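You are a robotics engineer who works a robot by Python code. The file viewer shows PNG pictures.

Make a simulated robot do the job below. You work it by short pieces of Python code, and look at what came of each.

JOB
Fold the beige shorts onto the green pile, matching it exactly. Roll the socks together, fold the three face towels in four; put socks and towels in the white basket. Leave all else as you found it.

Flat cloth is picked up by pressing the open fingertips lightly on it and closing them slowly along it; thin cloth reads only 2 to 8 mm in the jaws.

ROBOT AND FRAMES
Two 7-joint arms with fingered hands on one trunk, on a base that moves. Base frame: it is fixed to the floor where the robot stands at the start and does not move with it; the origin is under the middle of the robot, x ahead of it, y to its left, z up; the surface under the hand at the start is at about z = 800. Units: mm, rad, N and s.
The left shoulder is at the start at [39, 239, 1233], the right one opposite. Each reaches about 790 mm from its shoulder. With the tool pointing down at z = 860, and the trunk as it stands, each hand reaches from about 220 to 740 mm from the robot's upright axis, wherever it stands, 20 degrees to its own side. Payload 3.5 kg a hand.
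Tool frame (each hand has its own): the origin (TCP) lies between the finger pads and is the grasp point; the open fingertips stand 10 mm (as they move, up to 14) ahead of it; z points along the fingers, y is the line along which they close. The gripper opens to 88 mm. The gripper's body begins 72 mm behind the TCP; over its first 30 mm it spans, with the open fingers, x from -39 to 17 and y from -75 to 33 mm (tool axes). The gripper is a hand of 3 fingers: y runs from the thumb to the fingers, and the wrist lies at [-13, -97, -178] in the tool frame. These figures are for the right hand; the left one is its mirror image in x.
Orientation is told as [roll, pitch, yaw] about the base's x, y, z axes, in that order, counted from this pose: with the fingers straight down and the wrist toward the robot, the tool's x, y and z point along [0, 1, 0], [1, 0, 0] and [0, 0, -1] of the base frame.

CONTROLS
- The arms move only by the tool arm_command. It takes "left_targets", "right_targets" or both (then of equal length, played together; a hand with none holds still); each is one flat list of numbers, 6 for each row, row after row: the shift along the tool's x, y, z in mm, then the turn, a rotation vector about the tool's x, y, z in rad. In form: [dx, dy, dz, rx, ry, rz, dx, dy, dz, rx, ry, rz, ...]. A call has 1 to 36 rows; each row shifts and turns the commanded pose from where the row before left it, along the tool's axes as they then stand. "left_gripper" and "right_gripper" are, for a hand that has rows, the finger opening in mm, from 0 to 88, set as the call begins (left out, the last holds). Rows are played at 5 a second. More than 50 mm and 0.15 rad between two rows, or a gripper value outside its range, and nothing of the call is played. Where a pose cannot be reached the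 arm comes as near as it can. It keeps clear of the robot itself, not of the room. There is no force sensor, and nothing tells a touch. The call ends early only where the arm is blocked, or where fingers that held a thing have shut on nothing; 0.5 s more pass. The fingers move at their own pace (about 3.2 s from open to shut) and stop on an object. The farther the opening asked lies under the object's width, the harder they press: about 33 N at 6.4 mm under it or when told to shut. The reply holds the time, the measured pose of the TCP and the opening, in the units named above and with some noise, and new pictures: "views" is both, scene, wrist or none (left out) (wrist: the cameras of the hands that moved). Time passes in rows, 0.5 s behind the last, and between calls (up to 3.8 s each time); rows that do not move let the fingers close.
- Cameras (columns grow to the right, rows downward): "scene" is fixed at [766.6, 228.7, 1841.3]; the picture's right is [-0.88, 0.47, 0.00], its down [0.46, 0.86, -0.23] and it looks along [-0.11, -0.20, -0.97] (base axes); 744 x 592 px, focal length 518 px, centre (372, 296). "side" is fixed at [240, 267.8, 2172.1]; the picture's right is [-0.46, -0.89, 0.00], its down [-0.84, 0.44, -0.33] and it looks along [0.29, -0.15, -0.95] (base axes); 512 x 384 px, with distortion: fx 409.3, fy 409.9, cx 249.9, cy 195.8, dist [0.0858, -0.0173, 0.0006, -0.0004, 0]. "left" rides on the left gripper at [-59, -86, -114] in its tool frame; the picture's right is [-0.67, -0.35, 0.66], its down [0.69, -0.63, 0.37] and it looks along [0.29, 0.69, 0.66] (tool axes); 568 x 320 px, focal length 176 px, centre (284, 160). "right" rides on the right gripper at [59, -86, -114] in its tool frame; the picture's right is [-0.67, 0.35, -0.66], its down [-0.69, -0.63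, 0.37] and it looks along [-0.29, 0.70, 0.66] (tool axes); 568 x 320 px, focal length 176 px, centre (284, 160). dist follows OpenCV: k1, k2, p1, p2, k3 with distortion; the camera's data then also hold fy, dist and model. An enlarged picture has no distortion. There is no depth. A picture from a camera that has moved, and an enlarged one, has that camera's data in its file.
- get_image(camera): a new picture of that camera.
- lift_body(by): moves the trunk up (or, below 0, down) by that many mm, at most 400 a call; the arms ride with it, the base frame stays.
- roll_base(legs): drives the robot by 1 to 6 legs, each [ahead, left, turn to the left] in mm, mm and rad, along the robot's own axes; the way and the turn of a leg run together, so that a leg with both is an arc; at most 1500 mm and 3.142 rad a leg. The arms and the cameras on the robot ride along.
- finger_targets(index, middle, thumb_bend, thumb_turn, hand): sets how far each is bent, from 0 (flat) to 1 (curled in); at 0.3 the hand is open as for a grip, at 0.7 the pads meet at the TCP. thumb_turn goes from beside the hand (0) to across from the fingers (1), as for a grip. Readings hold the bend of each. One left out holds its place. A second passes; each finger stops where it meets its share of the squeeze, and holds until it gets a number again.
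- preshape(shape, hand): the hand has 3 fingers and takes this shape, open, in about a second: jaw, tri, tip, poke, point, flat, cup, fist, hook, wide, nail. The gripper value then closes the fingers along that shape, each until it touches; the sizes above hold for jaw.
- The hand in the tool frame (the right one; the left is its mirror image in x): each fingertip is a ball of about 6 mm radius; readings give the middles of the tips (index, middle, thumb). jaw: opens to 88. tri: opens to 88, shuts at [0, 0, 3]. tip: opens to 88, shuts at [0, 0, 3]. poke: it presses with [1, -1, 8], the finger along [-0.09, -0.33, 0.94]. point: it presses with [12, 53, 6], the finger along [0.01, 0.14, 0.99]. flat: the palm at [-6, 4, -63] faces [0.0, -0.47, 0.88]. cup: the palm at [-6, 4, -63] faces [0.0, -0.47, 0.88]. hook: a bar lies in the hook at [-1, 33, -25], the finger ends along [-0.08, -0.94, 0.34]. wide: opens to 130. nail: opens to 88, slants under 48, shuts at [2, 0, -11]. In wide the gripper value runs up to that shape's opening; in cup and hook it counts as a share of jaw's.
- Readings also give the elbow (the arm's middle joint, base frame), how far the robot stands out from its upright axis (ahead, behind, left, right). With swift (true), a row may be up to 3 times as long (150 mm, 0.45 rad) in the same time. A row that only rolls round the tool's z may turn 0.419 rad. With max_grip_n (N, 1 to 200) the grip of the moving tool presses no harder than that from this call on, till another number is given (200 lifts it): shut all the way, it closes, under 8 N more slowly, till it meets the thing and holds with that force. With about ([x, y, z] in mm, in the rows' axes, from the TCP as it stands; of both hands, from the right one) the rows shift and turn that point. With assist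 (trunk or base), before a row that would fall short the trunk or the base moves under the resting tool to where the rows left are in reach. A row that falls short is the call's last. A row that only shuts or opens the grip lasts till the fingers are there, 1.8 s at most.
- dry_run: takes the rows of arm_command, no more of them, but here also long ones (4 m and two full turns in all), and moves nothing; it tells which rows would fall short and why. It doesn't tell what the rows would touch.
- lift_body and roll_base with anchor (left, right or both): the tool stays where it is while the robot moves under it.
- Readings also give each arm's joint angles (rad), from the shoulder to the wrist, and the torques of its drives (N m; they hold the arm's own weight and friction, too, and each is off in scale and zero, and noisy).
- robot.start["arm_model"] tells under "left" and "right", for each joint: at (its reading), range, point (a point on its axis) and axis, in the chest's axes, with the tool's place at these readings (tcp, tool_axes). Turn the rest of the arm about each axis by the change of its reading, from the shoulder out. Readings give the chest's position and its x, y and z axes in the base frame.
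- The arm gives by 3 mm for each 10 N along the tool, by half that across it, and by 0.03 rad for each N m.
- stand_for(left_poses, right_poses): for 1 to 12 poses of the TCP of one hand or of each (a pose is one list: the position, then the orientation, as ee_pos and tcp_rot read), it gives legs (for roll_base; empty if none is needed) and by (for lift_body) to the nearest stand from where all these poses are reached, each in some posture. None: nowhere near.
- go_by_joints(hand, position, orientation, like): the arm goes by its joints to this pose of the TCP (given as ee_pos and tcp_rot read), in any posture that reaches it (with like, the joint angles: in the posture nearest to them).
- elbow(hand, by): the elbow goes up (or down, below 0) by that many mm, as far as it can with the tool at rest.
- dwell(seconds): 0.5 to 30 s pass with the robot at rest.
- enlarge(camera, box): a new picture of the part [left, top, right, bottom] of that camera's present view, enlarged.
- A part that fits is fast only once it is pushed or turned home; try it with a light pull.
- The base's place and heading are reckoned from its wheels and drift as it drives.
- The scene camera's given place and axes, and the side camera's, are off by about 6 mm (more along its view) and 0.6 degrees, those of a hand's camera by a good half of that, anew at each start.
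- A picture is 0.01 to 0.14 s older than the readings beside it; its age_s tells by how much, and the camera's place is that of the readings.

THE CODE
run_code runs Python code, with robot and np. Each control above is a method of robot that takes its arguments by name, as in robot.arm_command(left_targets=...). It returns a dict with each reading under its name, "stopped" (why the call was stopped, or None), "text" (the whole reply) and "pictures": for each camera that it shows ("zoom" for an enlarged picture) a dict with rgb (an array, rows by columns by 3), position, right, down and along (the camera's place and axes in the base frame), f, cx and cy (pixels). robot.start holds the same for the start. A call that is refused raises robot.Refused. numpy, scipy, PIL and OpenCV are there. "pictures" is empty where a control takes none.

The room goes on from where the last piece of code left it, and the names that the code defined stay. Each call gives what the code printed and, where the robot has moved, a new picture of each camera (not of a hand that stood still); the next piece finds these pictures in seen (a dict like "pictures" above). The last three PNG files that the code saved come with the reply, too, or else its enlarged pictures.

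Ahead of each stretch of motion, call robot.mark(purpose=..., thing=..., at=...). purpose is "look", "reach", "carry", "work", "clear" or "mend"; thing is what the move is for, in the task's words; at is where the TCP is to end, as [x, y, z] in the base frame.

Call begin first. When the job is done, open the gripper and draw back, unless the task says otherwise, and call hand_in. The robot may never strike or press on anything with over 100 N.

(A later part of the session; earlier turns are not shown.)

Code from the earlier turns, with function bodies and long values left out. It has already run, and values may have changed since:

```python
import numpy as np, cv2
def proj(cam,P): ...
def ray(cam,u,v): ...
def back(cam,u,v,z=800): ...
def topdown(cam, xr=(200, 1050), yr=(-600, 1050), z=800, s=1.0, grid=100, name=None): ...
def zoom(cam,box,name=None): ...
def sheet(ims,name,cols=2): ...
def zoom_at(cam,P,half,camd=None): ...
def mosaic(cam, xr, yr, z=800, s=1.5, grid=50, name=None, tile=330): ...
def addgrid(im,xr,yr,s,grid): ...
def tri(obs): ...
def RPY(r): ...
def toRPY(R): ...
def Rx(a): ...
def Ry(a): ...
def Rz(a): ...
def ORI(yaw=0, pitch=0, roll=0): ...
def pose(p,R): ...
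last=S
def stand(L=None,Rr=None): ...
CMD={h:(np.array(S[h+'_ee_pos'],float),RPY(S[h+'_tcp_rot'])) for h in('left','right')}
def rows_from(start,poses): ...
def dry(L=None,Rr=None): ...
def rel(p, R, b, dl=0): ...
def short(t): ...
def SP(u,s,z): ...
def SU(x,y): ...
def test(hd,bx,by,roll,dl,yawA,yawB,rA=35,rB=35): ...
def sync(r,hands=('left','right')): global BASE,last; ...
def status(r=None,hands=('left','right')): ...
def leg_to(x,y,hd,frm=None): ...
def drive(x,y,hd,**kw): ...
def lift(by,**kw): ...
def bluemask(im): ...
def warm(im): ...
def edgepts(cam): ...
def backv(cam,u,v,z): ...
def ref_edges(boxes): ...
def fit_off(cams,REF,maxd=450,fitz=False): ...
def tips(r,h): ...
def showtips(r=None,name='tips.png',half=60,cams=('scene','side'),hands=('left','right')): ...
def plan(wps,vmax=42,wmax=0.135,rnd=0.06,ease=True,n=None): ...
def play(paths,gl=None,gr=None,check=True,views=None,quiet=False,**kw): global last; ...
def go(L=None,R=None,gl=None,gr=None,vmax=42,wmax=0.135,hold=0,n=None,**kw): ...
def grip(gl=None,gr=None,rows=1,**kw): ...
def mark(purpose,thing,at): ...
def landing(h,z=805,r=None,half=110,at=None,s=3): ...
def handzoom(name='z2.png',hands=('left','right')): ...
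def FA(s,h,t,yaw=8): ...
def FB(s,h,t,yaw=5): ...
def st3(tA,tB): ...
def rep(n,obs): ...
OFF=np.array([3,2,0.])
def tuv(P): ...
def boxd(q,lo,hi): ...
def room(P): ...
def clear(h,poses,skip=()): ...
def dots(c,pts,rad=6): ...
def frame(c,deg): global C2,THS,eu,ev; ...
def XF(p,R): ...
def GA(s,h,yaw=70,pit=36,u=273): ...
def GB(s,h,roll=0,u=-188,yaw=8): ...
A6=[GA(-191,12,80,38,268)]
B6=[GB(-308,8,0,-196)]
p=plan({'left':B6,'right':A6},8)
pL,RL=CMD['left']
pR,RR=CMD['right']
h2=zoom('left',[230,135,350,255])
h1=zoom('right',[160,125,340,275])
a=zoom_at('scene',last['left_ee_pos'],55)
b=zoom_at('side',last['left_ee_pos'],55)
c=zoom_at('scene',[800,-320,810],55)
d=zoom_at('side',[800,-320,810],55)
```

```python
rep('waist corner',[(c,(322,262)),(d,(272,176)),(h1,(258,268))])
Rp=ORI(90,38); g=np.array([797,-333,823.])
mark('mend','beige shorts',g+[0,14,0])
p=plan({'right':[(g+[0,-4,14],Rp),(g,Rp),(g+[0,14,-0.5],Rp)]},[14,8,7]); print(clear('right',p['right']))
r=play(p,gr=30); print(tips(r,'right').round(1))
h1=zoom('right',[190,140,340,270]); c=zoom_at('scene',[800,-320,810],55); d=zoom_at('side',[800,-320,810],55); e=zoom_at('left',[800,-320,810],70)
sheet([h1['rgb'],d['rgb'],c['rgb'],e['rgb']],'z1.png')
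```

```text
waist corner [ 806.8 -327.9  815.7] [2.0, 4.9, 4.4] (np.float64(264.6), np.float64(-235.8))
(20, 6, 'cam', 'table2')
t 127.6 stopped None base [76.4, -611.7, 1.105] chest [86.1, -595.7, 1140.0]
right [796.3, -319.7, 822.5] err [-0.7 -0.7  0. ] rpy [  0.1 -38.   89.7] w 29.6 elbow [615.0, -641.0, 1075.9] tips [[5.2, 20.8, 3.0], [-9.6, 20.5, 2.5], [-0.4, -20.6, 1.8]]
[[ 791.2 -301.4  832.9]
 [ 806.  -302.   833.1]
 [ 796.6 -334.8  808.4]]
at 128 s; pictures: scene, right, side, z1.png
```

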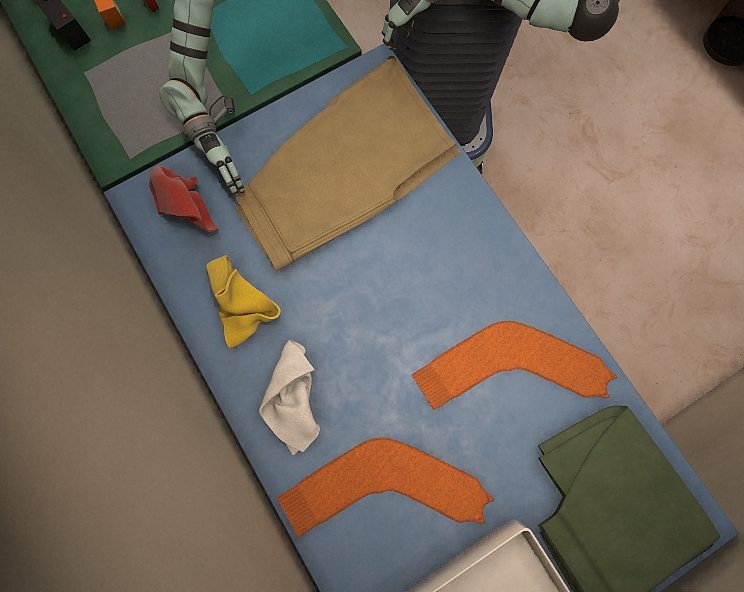

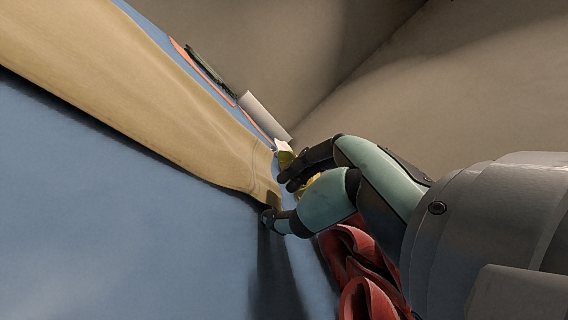

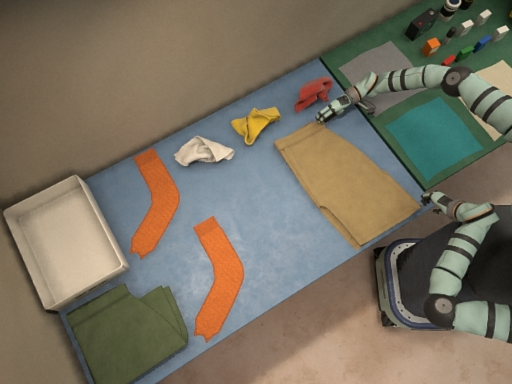

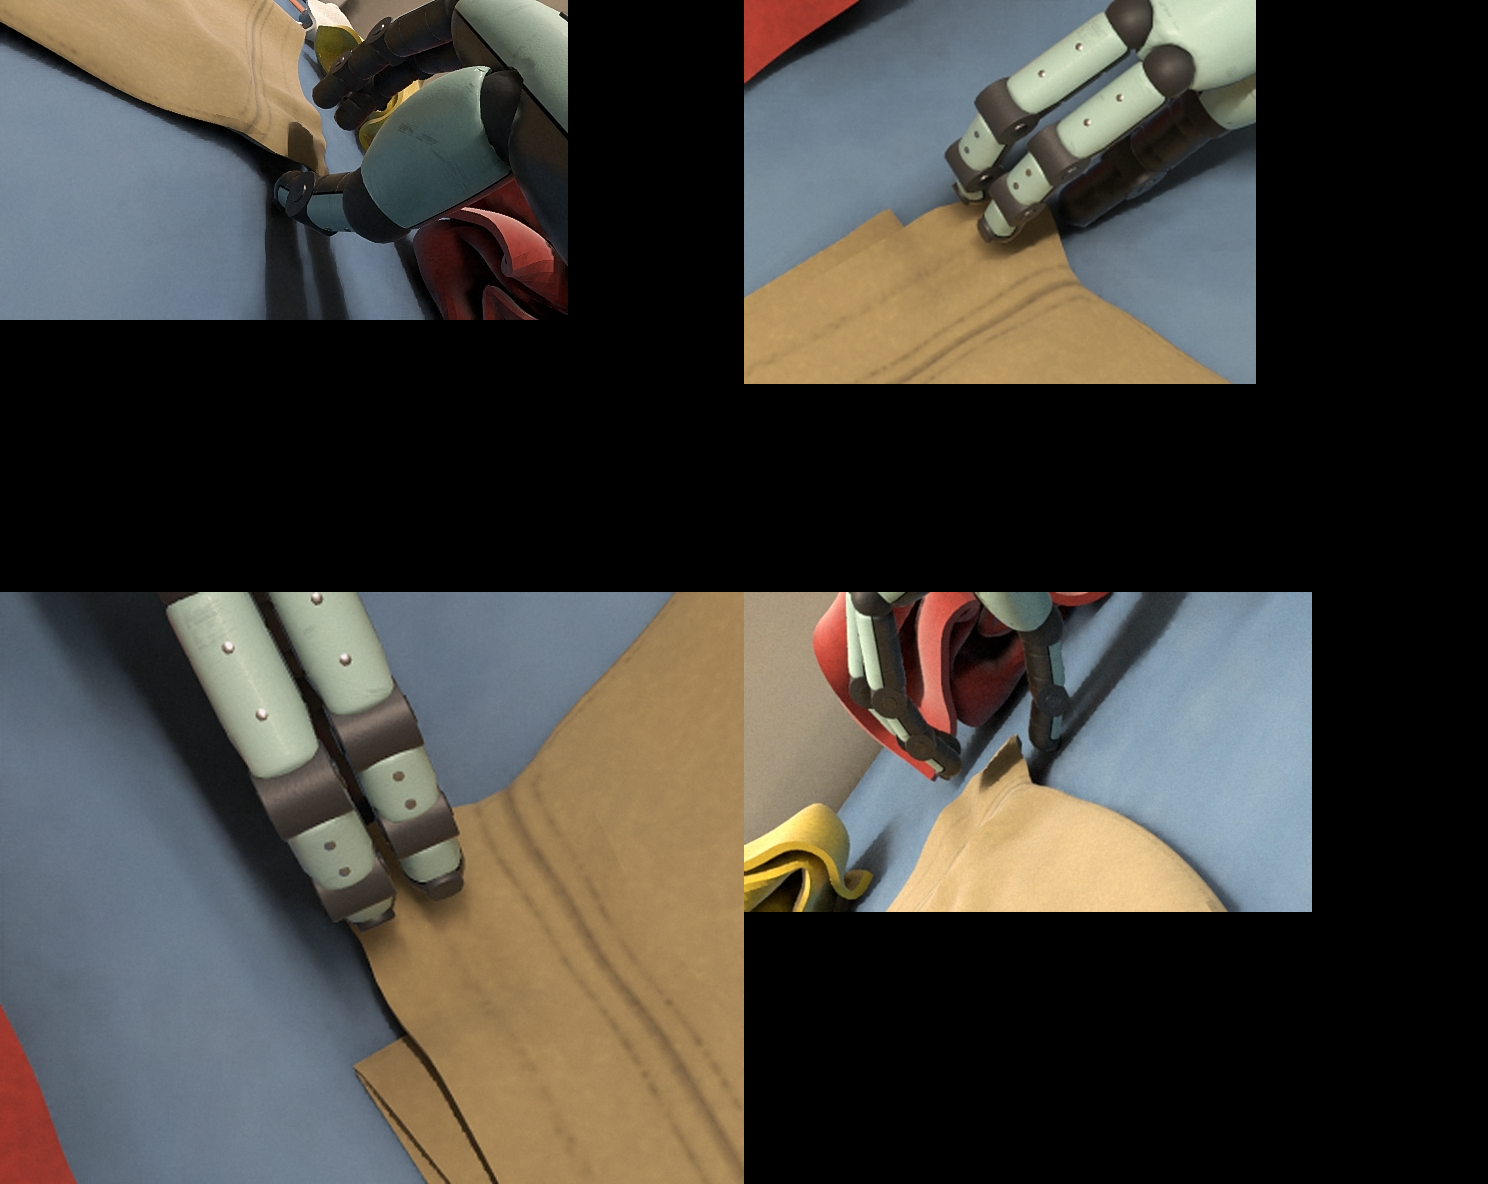

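```python
g2=CMD['right'][0]+[0,9,-1]
r=go(R=[(g2,Rp)],vmax=6,quiet=True)
r=play({'right':[(g2+[0,0,-min(3,k*0.7)],Rp) for k in range(7)]},gr=0,max_grip_n=10)
SH1=mosaic('scene',(270,870),(-600,0),z=806,s=1.6,name='shorts.png')
h1=zoom('right',[190,140,340,270]); e=zoom_at('left',[800,-320,810],70); h2=zoom('left',[170,60,400,300])
sheet([h1['rgb'],e['rgb'],h2['rgb']],'z1.png')
```

```text
t 131.7 stopped None base [76.4, -611.7, 1.105] chest [86.1, -595.7, 1140.0]
right [796.4, -310.0, 818.6] err [-0.6  0.   0.1] rpy [  0.1 -38.   89.7] w 0.0 elbow [613.0, -631.0, 1069.0] tips [[8.4, 3.0, 4.7], [-10.4, 2.4, 4.1], [1.4, -5.9, 3.8]]
at 132 s; pictures: scene, right, side, shorts.png, z1.png
```

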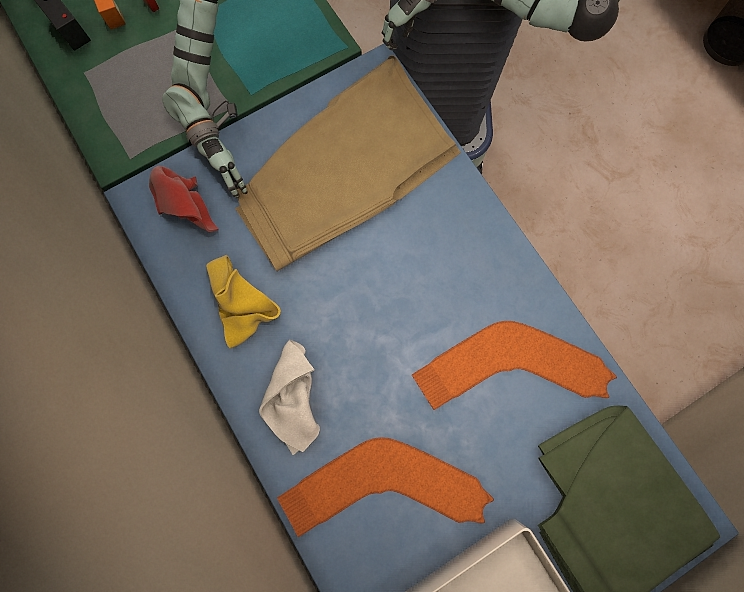

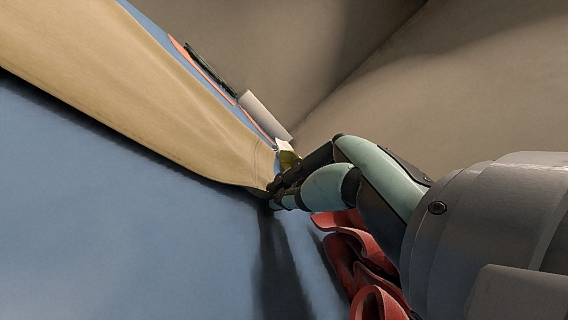

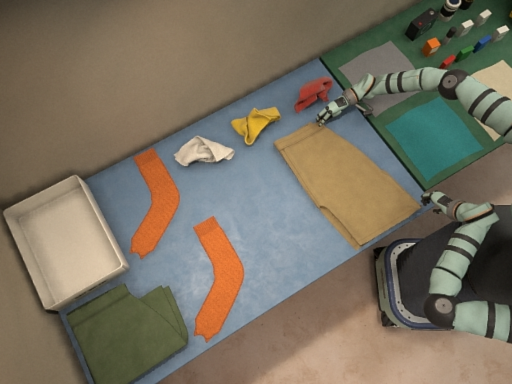

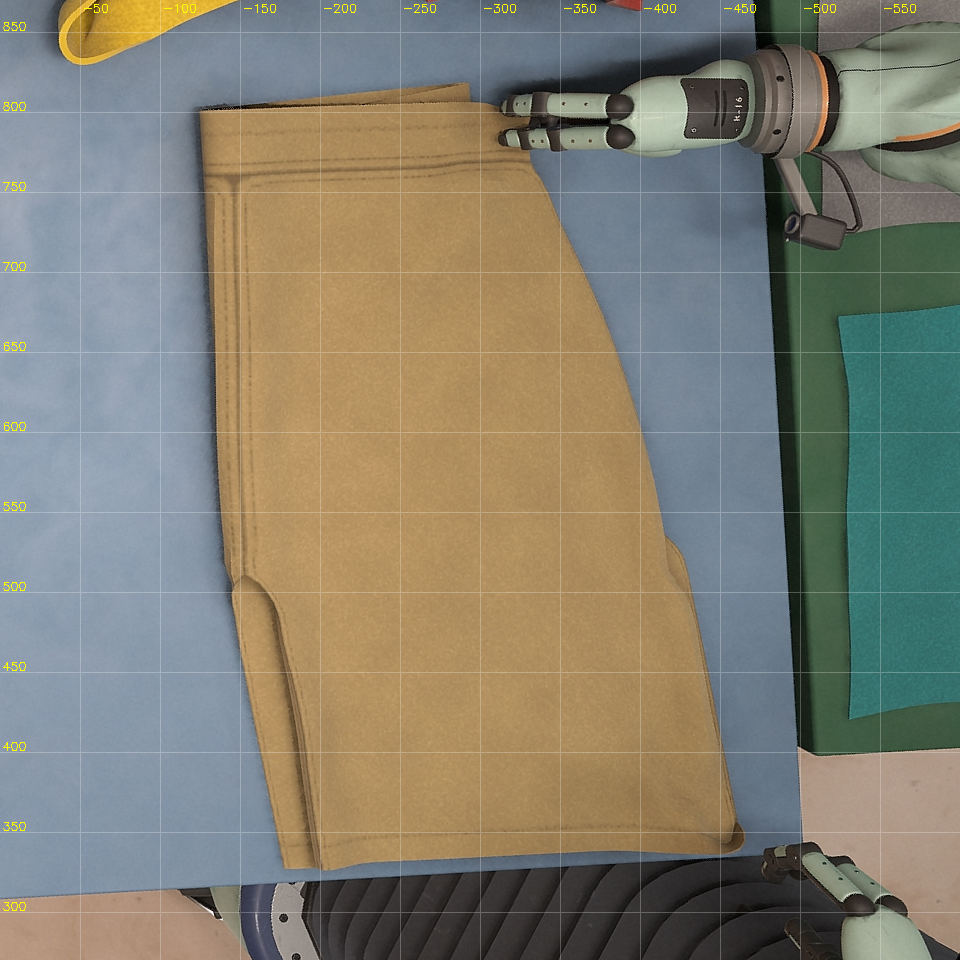

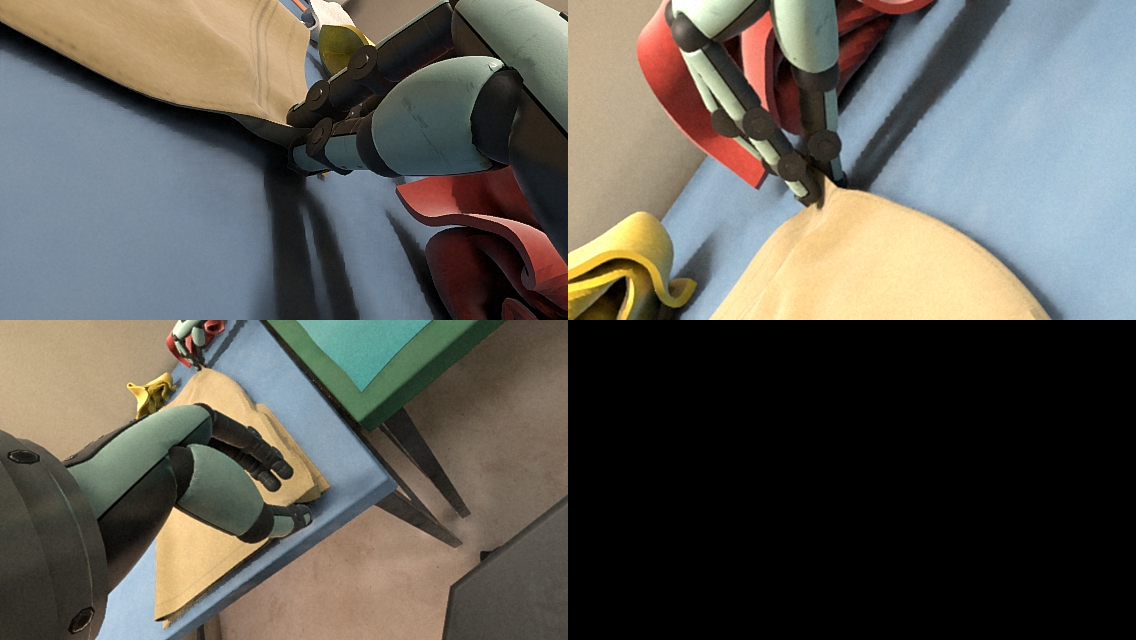

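```python
mark('mend','beige shorts',GA(-176,10)[0])
r=go(R=[GA(-180,40,88,38,266),GA(-118,62,84,36,272)],vmax=12)
SH1=mosaic('scene',(270,870),(-600,0),z=806,s=1.6,name='shorts.png')
```

```text
t 134.4 stopped None base [76.4, -611.7, 1.105] chest [86.0, -595.3, 1140.0]
right [804.3, -207.5, 873.3] err [-0.5  0.4 -0.7] rpy [  0.1 -36.1  84.1] w 0.0 elbow [606.0, -569.0, 1090.0] tips [[8.4, 3.0, 4.7], [-10.4, 2.4, 4.1], [1.4, -5.9, 3.8]]
at 135 s; pictures: scene, right, side, shorts.png
```

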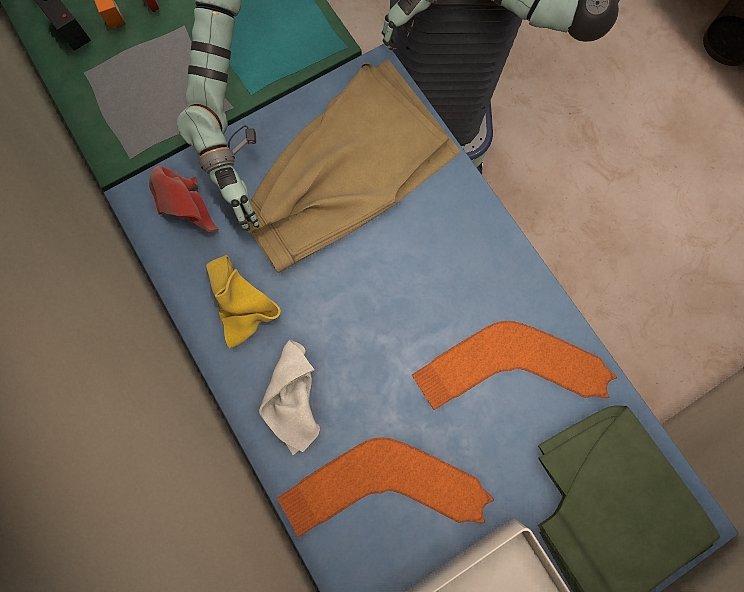

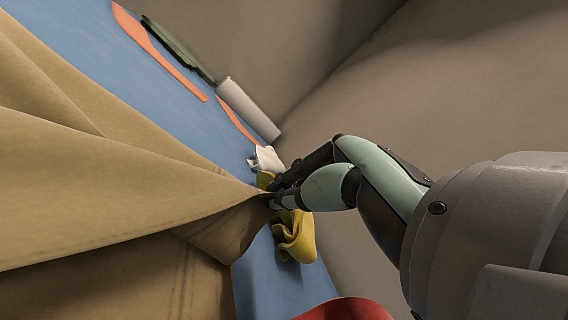

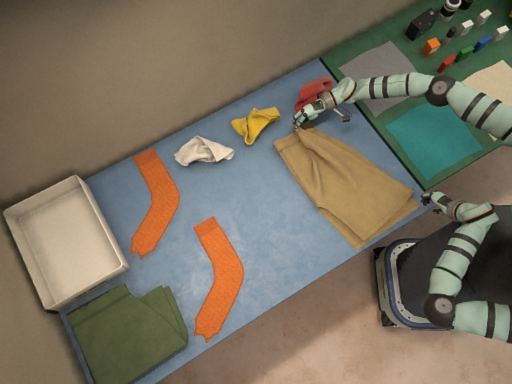

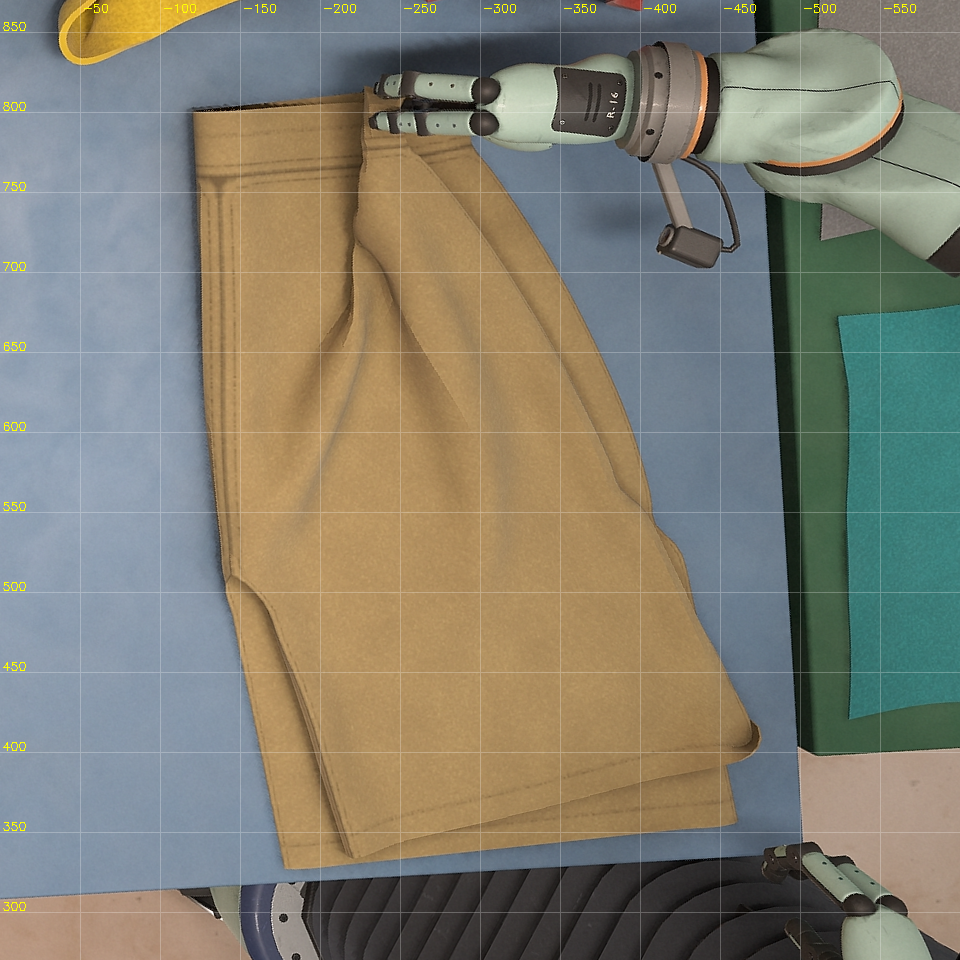

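```python
h2=zoom('left',[240,110,360,220]); a=zoom_at('scene',[410,-465,812],50); b=zoom_at('side',[410,-465,812],50)
sheet([h2['rgb'],b['rgb'],a['rgb']],'z1.png')
```

```text
at 135 s; pictures: z1.png
```

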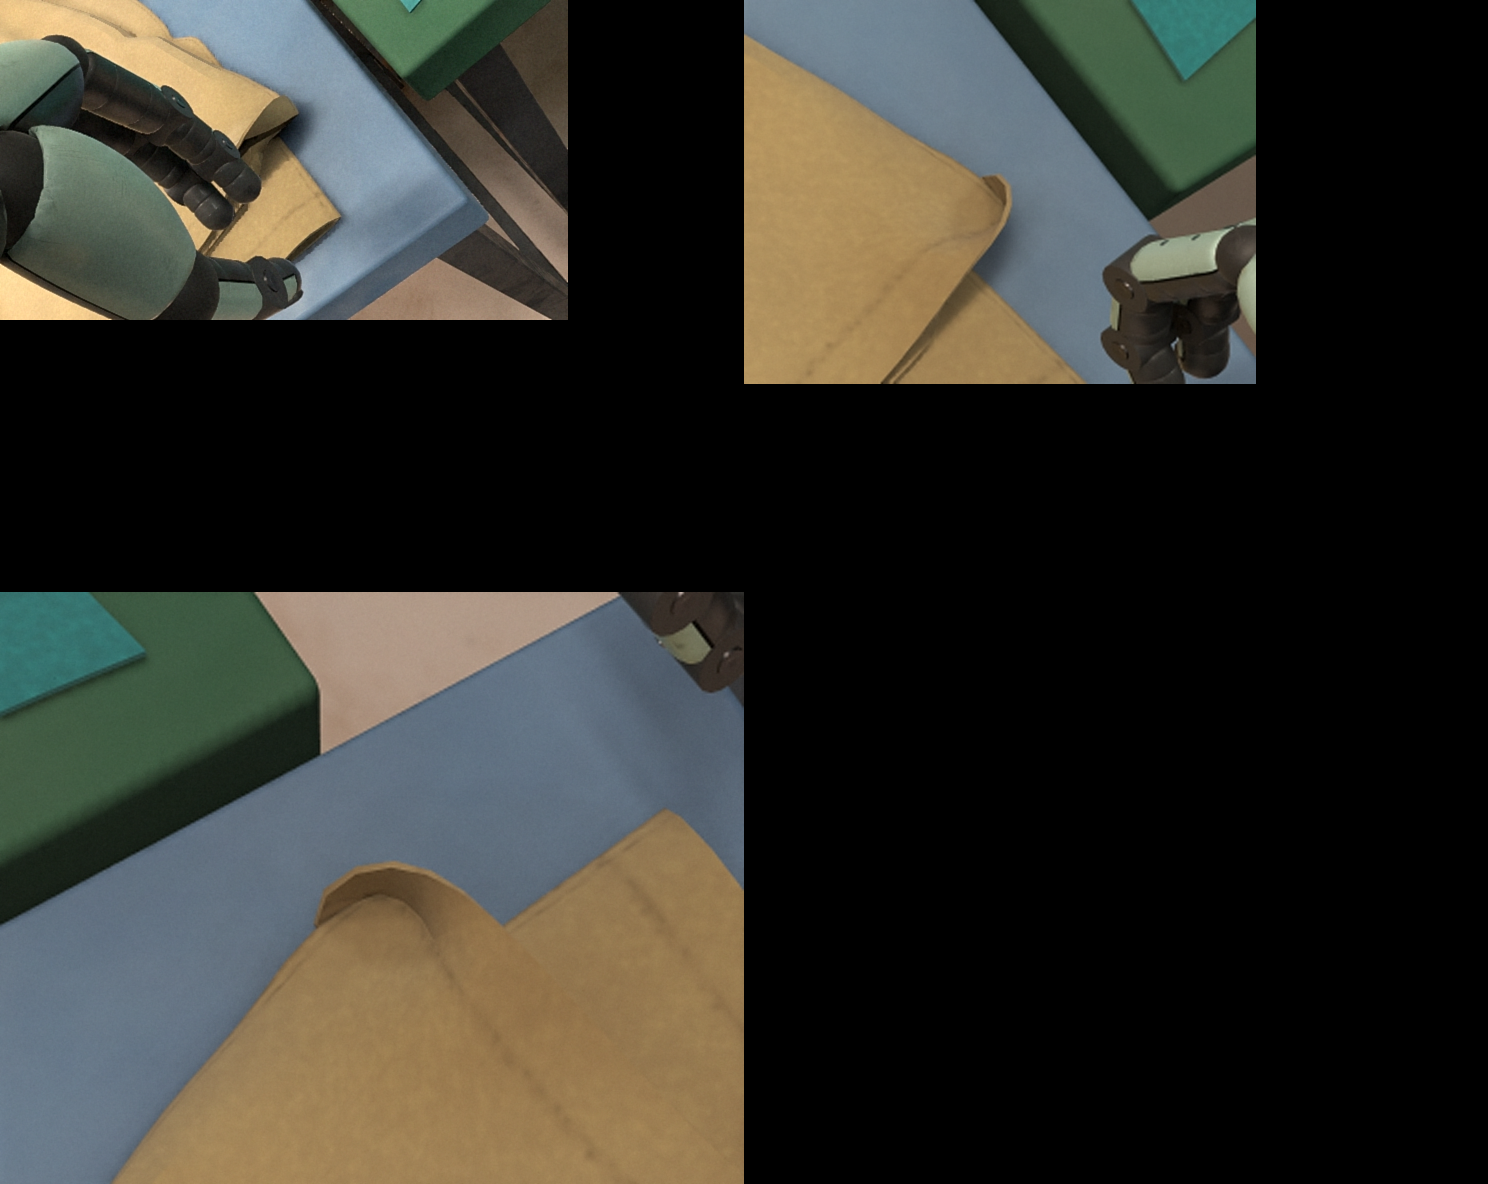

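```python
rep('rim',[(a,(392,272)),(b,(264,190)),(h2,(283,95))])
Rg=ORI(8,25); g=np.array([408,-456,816.5])
mark('reach','beige shorts',g)
pL,RL=CMD['left']; pR,RR=CMD['right']
a1=GA(-140,48,84,36,268)
r=go(L=[(g+[-22,0,28],Rg),(g+[-6,0,4],Rg),(g+[2,0,2.5],Rg)],R=[a1,a1,a1],gl=30,vmax=[20,12,6],quiet=True)
print(tips(r,'left').round(1))
r=play({'left':[(g+[2,0,2.5-min(4.5,k*1.0)],Rg) for k in range(7)]},gl=0,max_grip_n=10)
h2=zoom('left',[220,130,360,260]); a=zoom_at('scene',[410,-465,812],60); b=zoom_at('side',[410,-465,812],60)
sheet([h2['rgb'],b['rgb'],a['rgb']],'z1.png')
```

```text
rim [ 412.1 -461.4  826.3] [2.4, 2.8, 5.0] (np.float64(-141.9), np.float64(-327.4))
[[ 430.6 -458.7  825.6]
 [ 429.8 -445.   825.7]
 [ 391.9 -458.9  807.9]]
t 140.5 stopped None base [76.4, -611.7, 1.105] chest [85.9, -595.9, 1140.6]
left [410.4, -456.2, 814.7] err [ 0.4 -0.2  0.2] rpy [  0.1 -25.    7.8] w 0.0 elbow [68.0, -246.0, 984.0] tips [[-2.1, 2.9, 2.9], [8.7, 2.9, 4.7], [1.5, -3.4, 3.5]]
at 141 s; pictures: scene, right, left, side, z1.png
```

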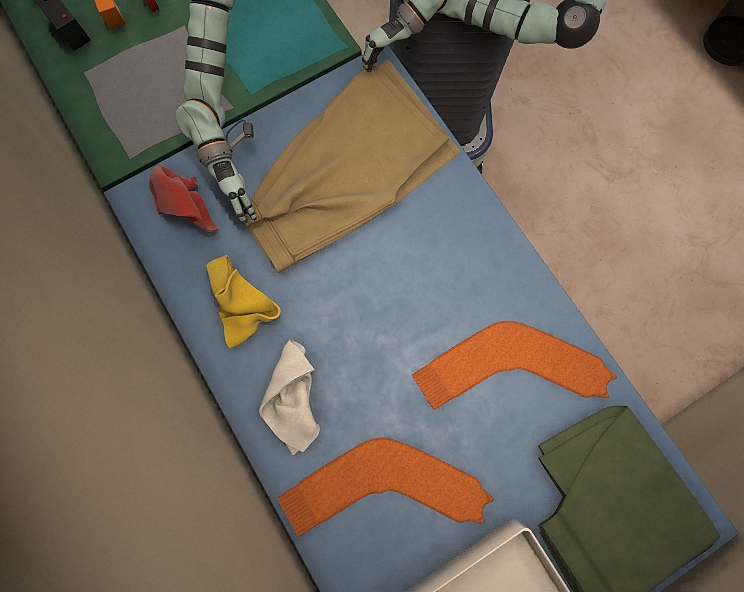

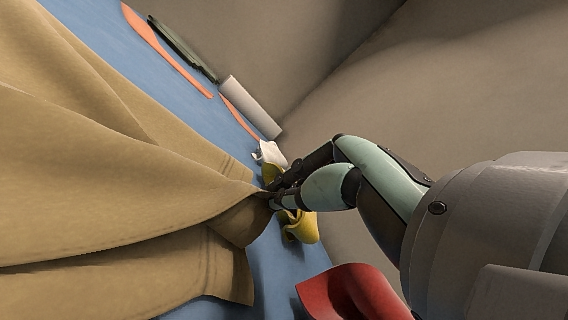

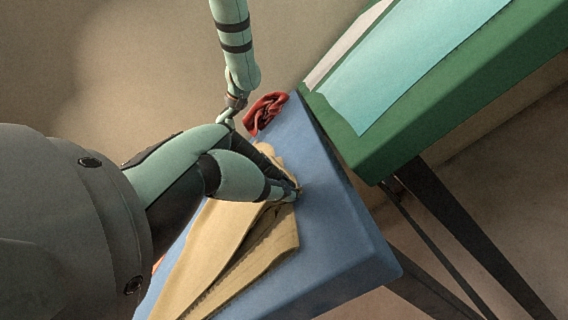

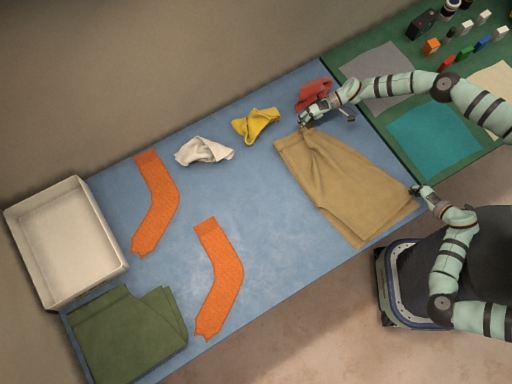

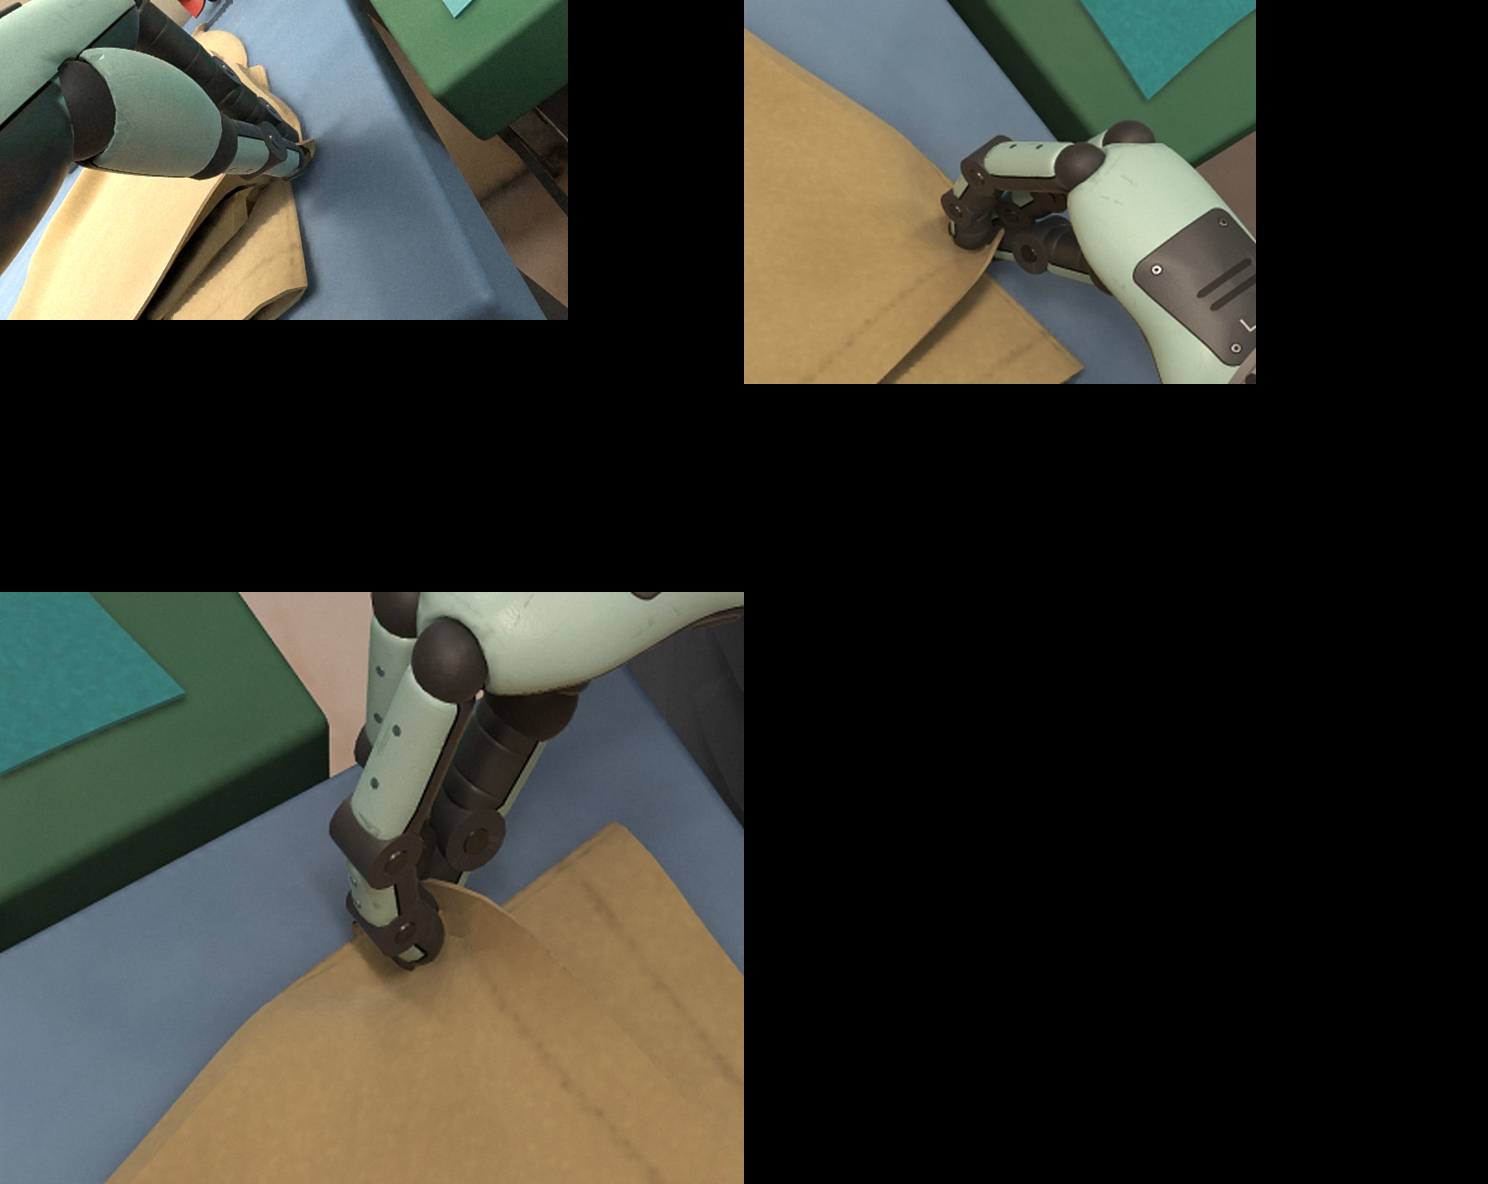

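```python
def GA(s,h,yaw=70,pit=36,u=270): return (SP(u,s,812+h)+OFF,ORI(yaw,pit))
def GB(s,h,roll=0,u=-185,yaw=8,pit=25): return (SP(u,s,812+h)+OFF,ORI(yaw,pit,roll))
A6=[GA(-140,50,82,36,266),GA(-115,80,72,36),GA(-50,142,62,36),GA(-4,163,58,38)]
B6=[GB(-300,35,0,-172),GB(-200,130,-15,pit=18),GB(-75,252,-25,pit=10),GB(-30,270,-28,pit=10)]
p=plan({'left':B6,'right':A6},[12,24,24,14]); print(clear('left',p['left']),clear('right',p['right']))
mark('mend','beige shorts',GB(-303,10)[0])
r=play({h:p[h][:8] for h in p},quiet=True,views='scene')
h2=zoom('left',[180,60,420,300]); a=zoom('scene',[220,30,520,290]); sheet([h2['rgb'],a['rgb']],'z1.png')
```

```text
(55, 0, 'palm', 'table') (80, 0, 'cam', 'table')
at 143 s; pictures: scene, right, left, side, z1.png
```

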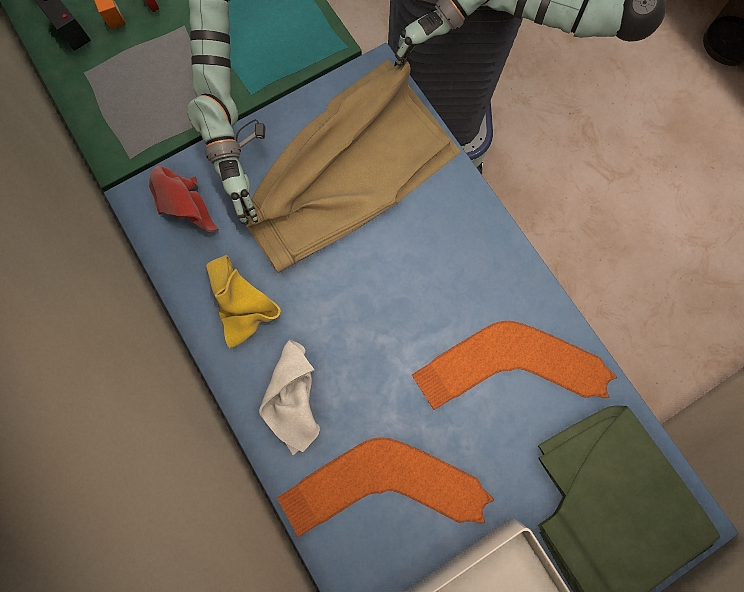

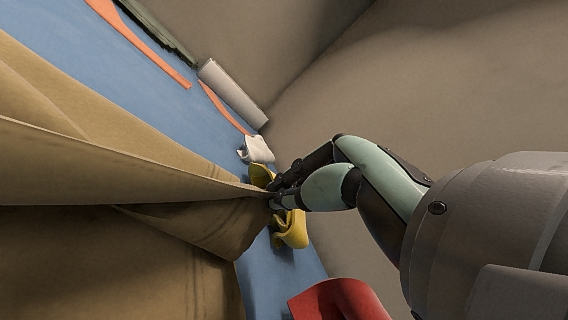

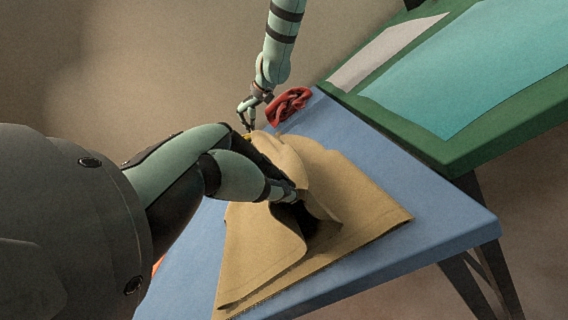

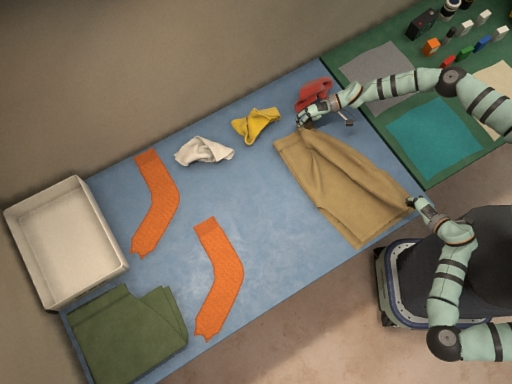

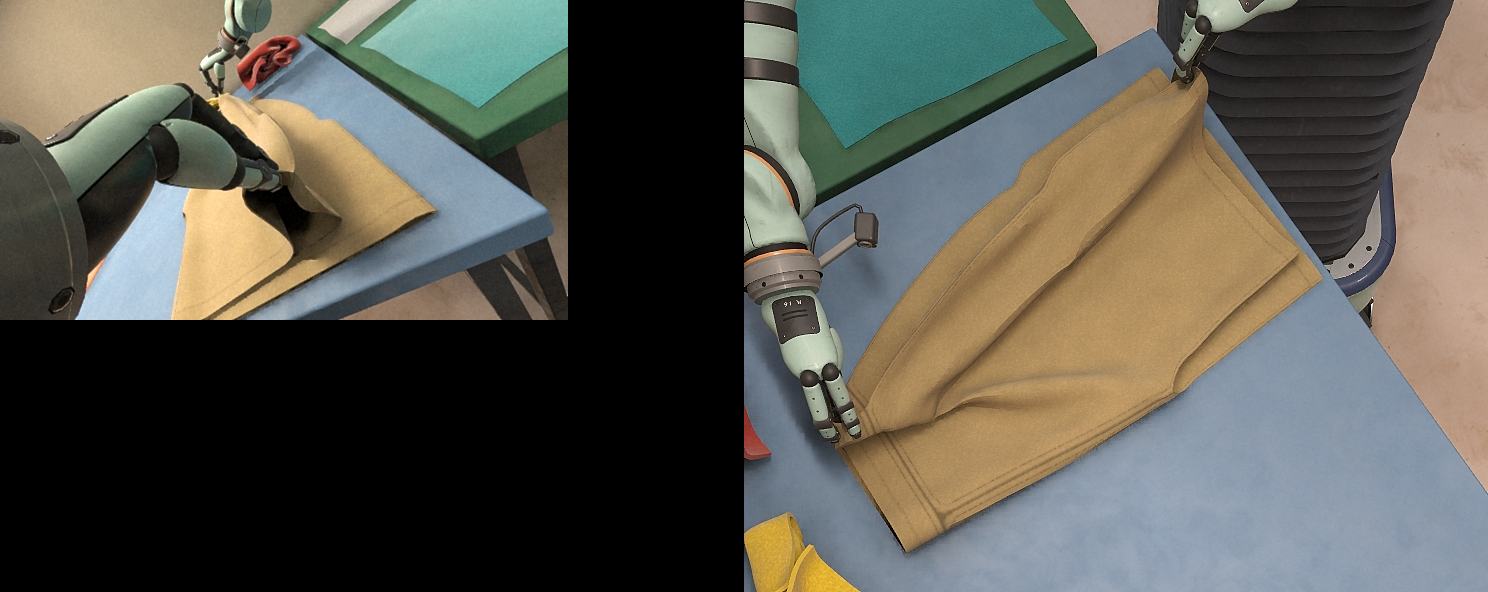

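```python
A7=A6[1:]+[GA(-14,160,58,38),GA(-85,95,66,36),GA(-150,32,76,36)]
B7=B6[1:]+[GB(-36,252,-28,pit=10),GB(-152,148,-18,pit=15),GB(-268,42,-4)]
p=plan({'left':B7,'right':A7},[22,24,14,8,20,20]); print(clear('left',p['left']),clear('right',p['right']),len(p['left']))
r=play(p)
SH1=mosaic('scene',(270,870),(-600,0),z=806,s=1.6,name='shorts.png')
h2=zoom('left',[150,20,450,320]); h1=zoom('right',[0,100,400,320]); b=zoom('side',[265,110,440,260])
sheet([b['rgb'],h2['rgb'],h1['rgb']],'z1.png')
```

```text
(94, 33, 'palm', 'table') (64, 33, 'cam', 'table') 34
t 150.4 stopped None base [76.4, -611.6, 1.105] chest [85.9, -595.4, 1141.1]
left [367.3, -404.8, 853.7] err [ 1.3  0.1 -0.3] rpy [ -4.4 -24.6   9.8] w 0.0 elbow [12.0, -194.0, 1008.0] tips [[-2.1, 2.9, 2.9], [8.7, 2.9, 4.7], [0.4, -4.0, 3.6]]
right [805.6, -239.6, 844.2] err [-0.6  0.4  0.2] rpy [  0.3 -36.   75.6] w 0.0 elbow [612.0, -618.0, 1074.0] tips [[8.4, 3.0, 4.7], [-10.4, 2.4, 4.1], [1.4, -5.9, 3.8]]
at 151 s; pictures: scene, right, left, side, shorts.png, z1.png
```

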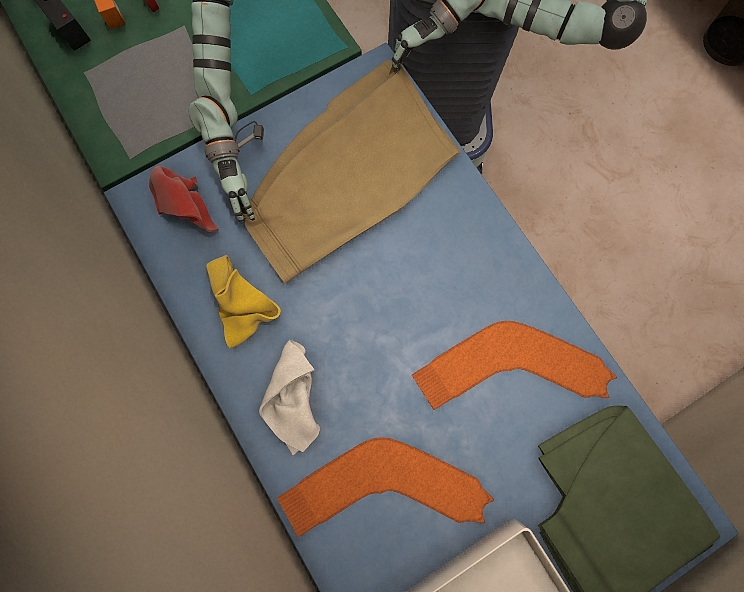

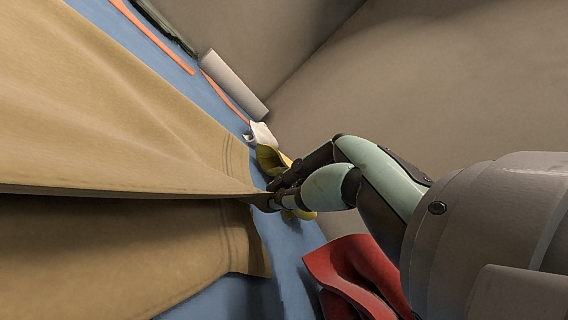

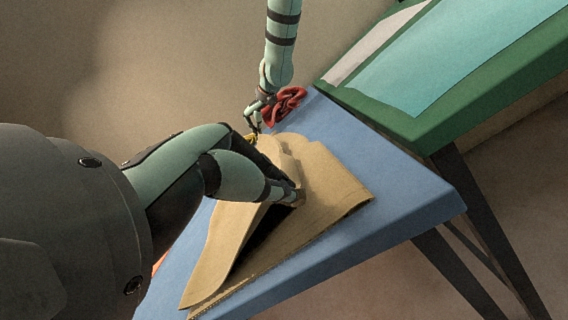

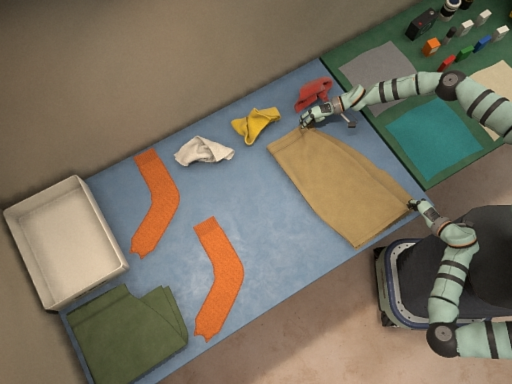

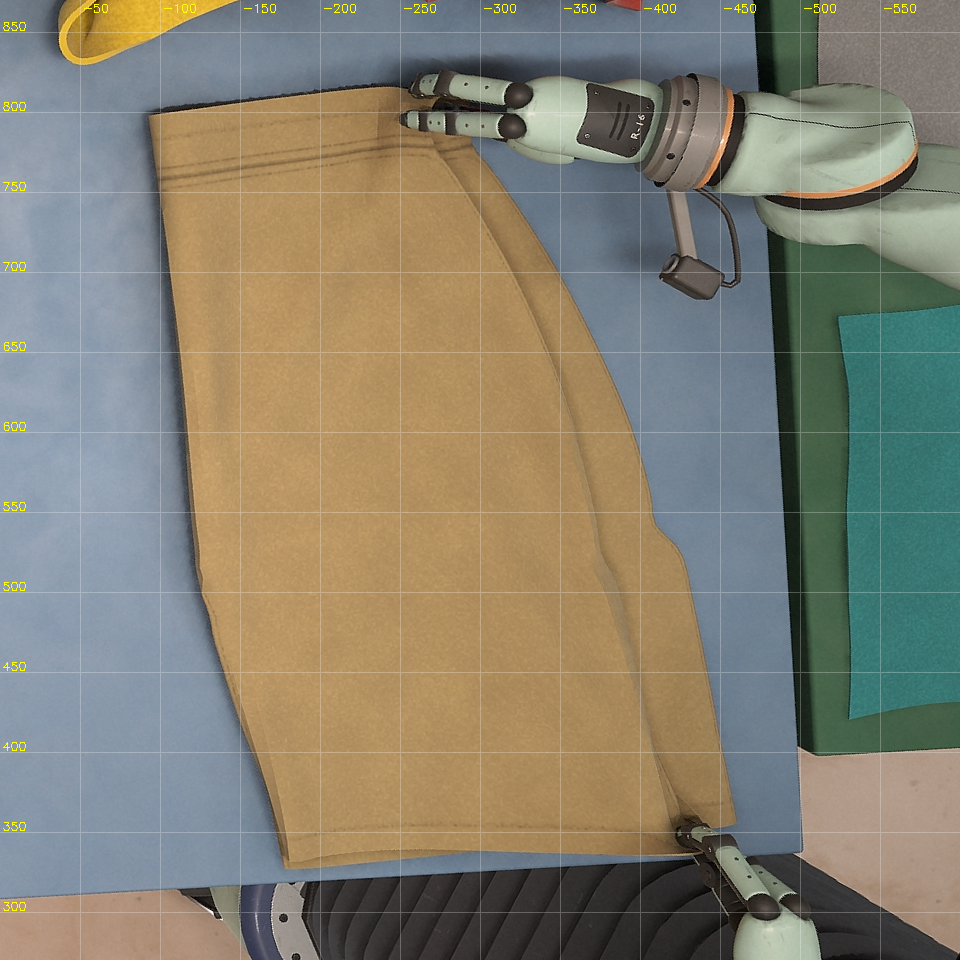

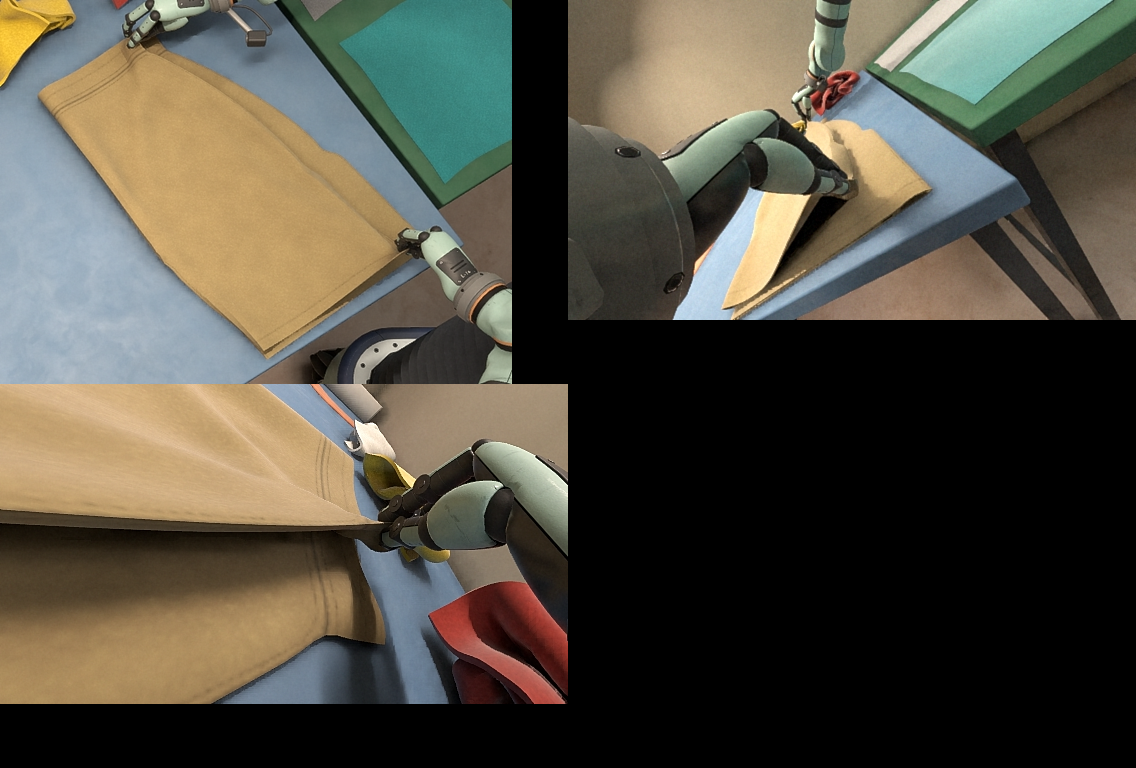

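```python
r=go(L=[GB(-301,9,0,-182)],R=[GA(-176,10,84,36,269)],vmax=8,quiet=True)
pL,RL=CMD['left']; pR,RR=CMD['right']
mark('clear','beige shorts',pL+[-25,0,45])
N=7
r=play({'left':[(pL+np.array([0,0,3])*min(1,(k+1)/5),RL) for k in range(N)],'right':[(pR+np.array([0,0,7])*min(1,(k+1)/5),RR) for k in range(N)]},gl=34,gr=34)
SH1=mosaic('scene',(270,870),(-600,0),z=806,s=1.6,name='shorts.png')
handzoom()
```

```text
t 153.9 stopped None base [76.4, -611.7, 1.105] chest [85.8, -595.9, 1140.8]
left [373.3, -436.9, 823.0] err [ 0.8  0.5 -1. ] rpy [ -0.1 -24.8   7.9] w 34.0 elbow [32.0, -223.0, 979.0] tips [[-4.9, 23.6, 4.0], [9.3, 22.9, 2.1], [-0.1, -23.7, 2.5]]
right [807.1, -265.9, 828.7] err [-0.8  0.  -0.3] rpy [  0.2 -36.1  84.1] w 35.4 elbow [610.0, -609.0, 1067.0] tips [[5.4, 23.2, 2.8], [-9.3, 22.4, 2.5], [-0.5, -24.1, 2.2]]
at 154 s; pictures: scene, right, left, side, shorts.png, z2.png
```

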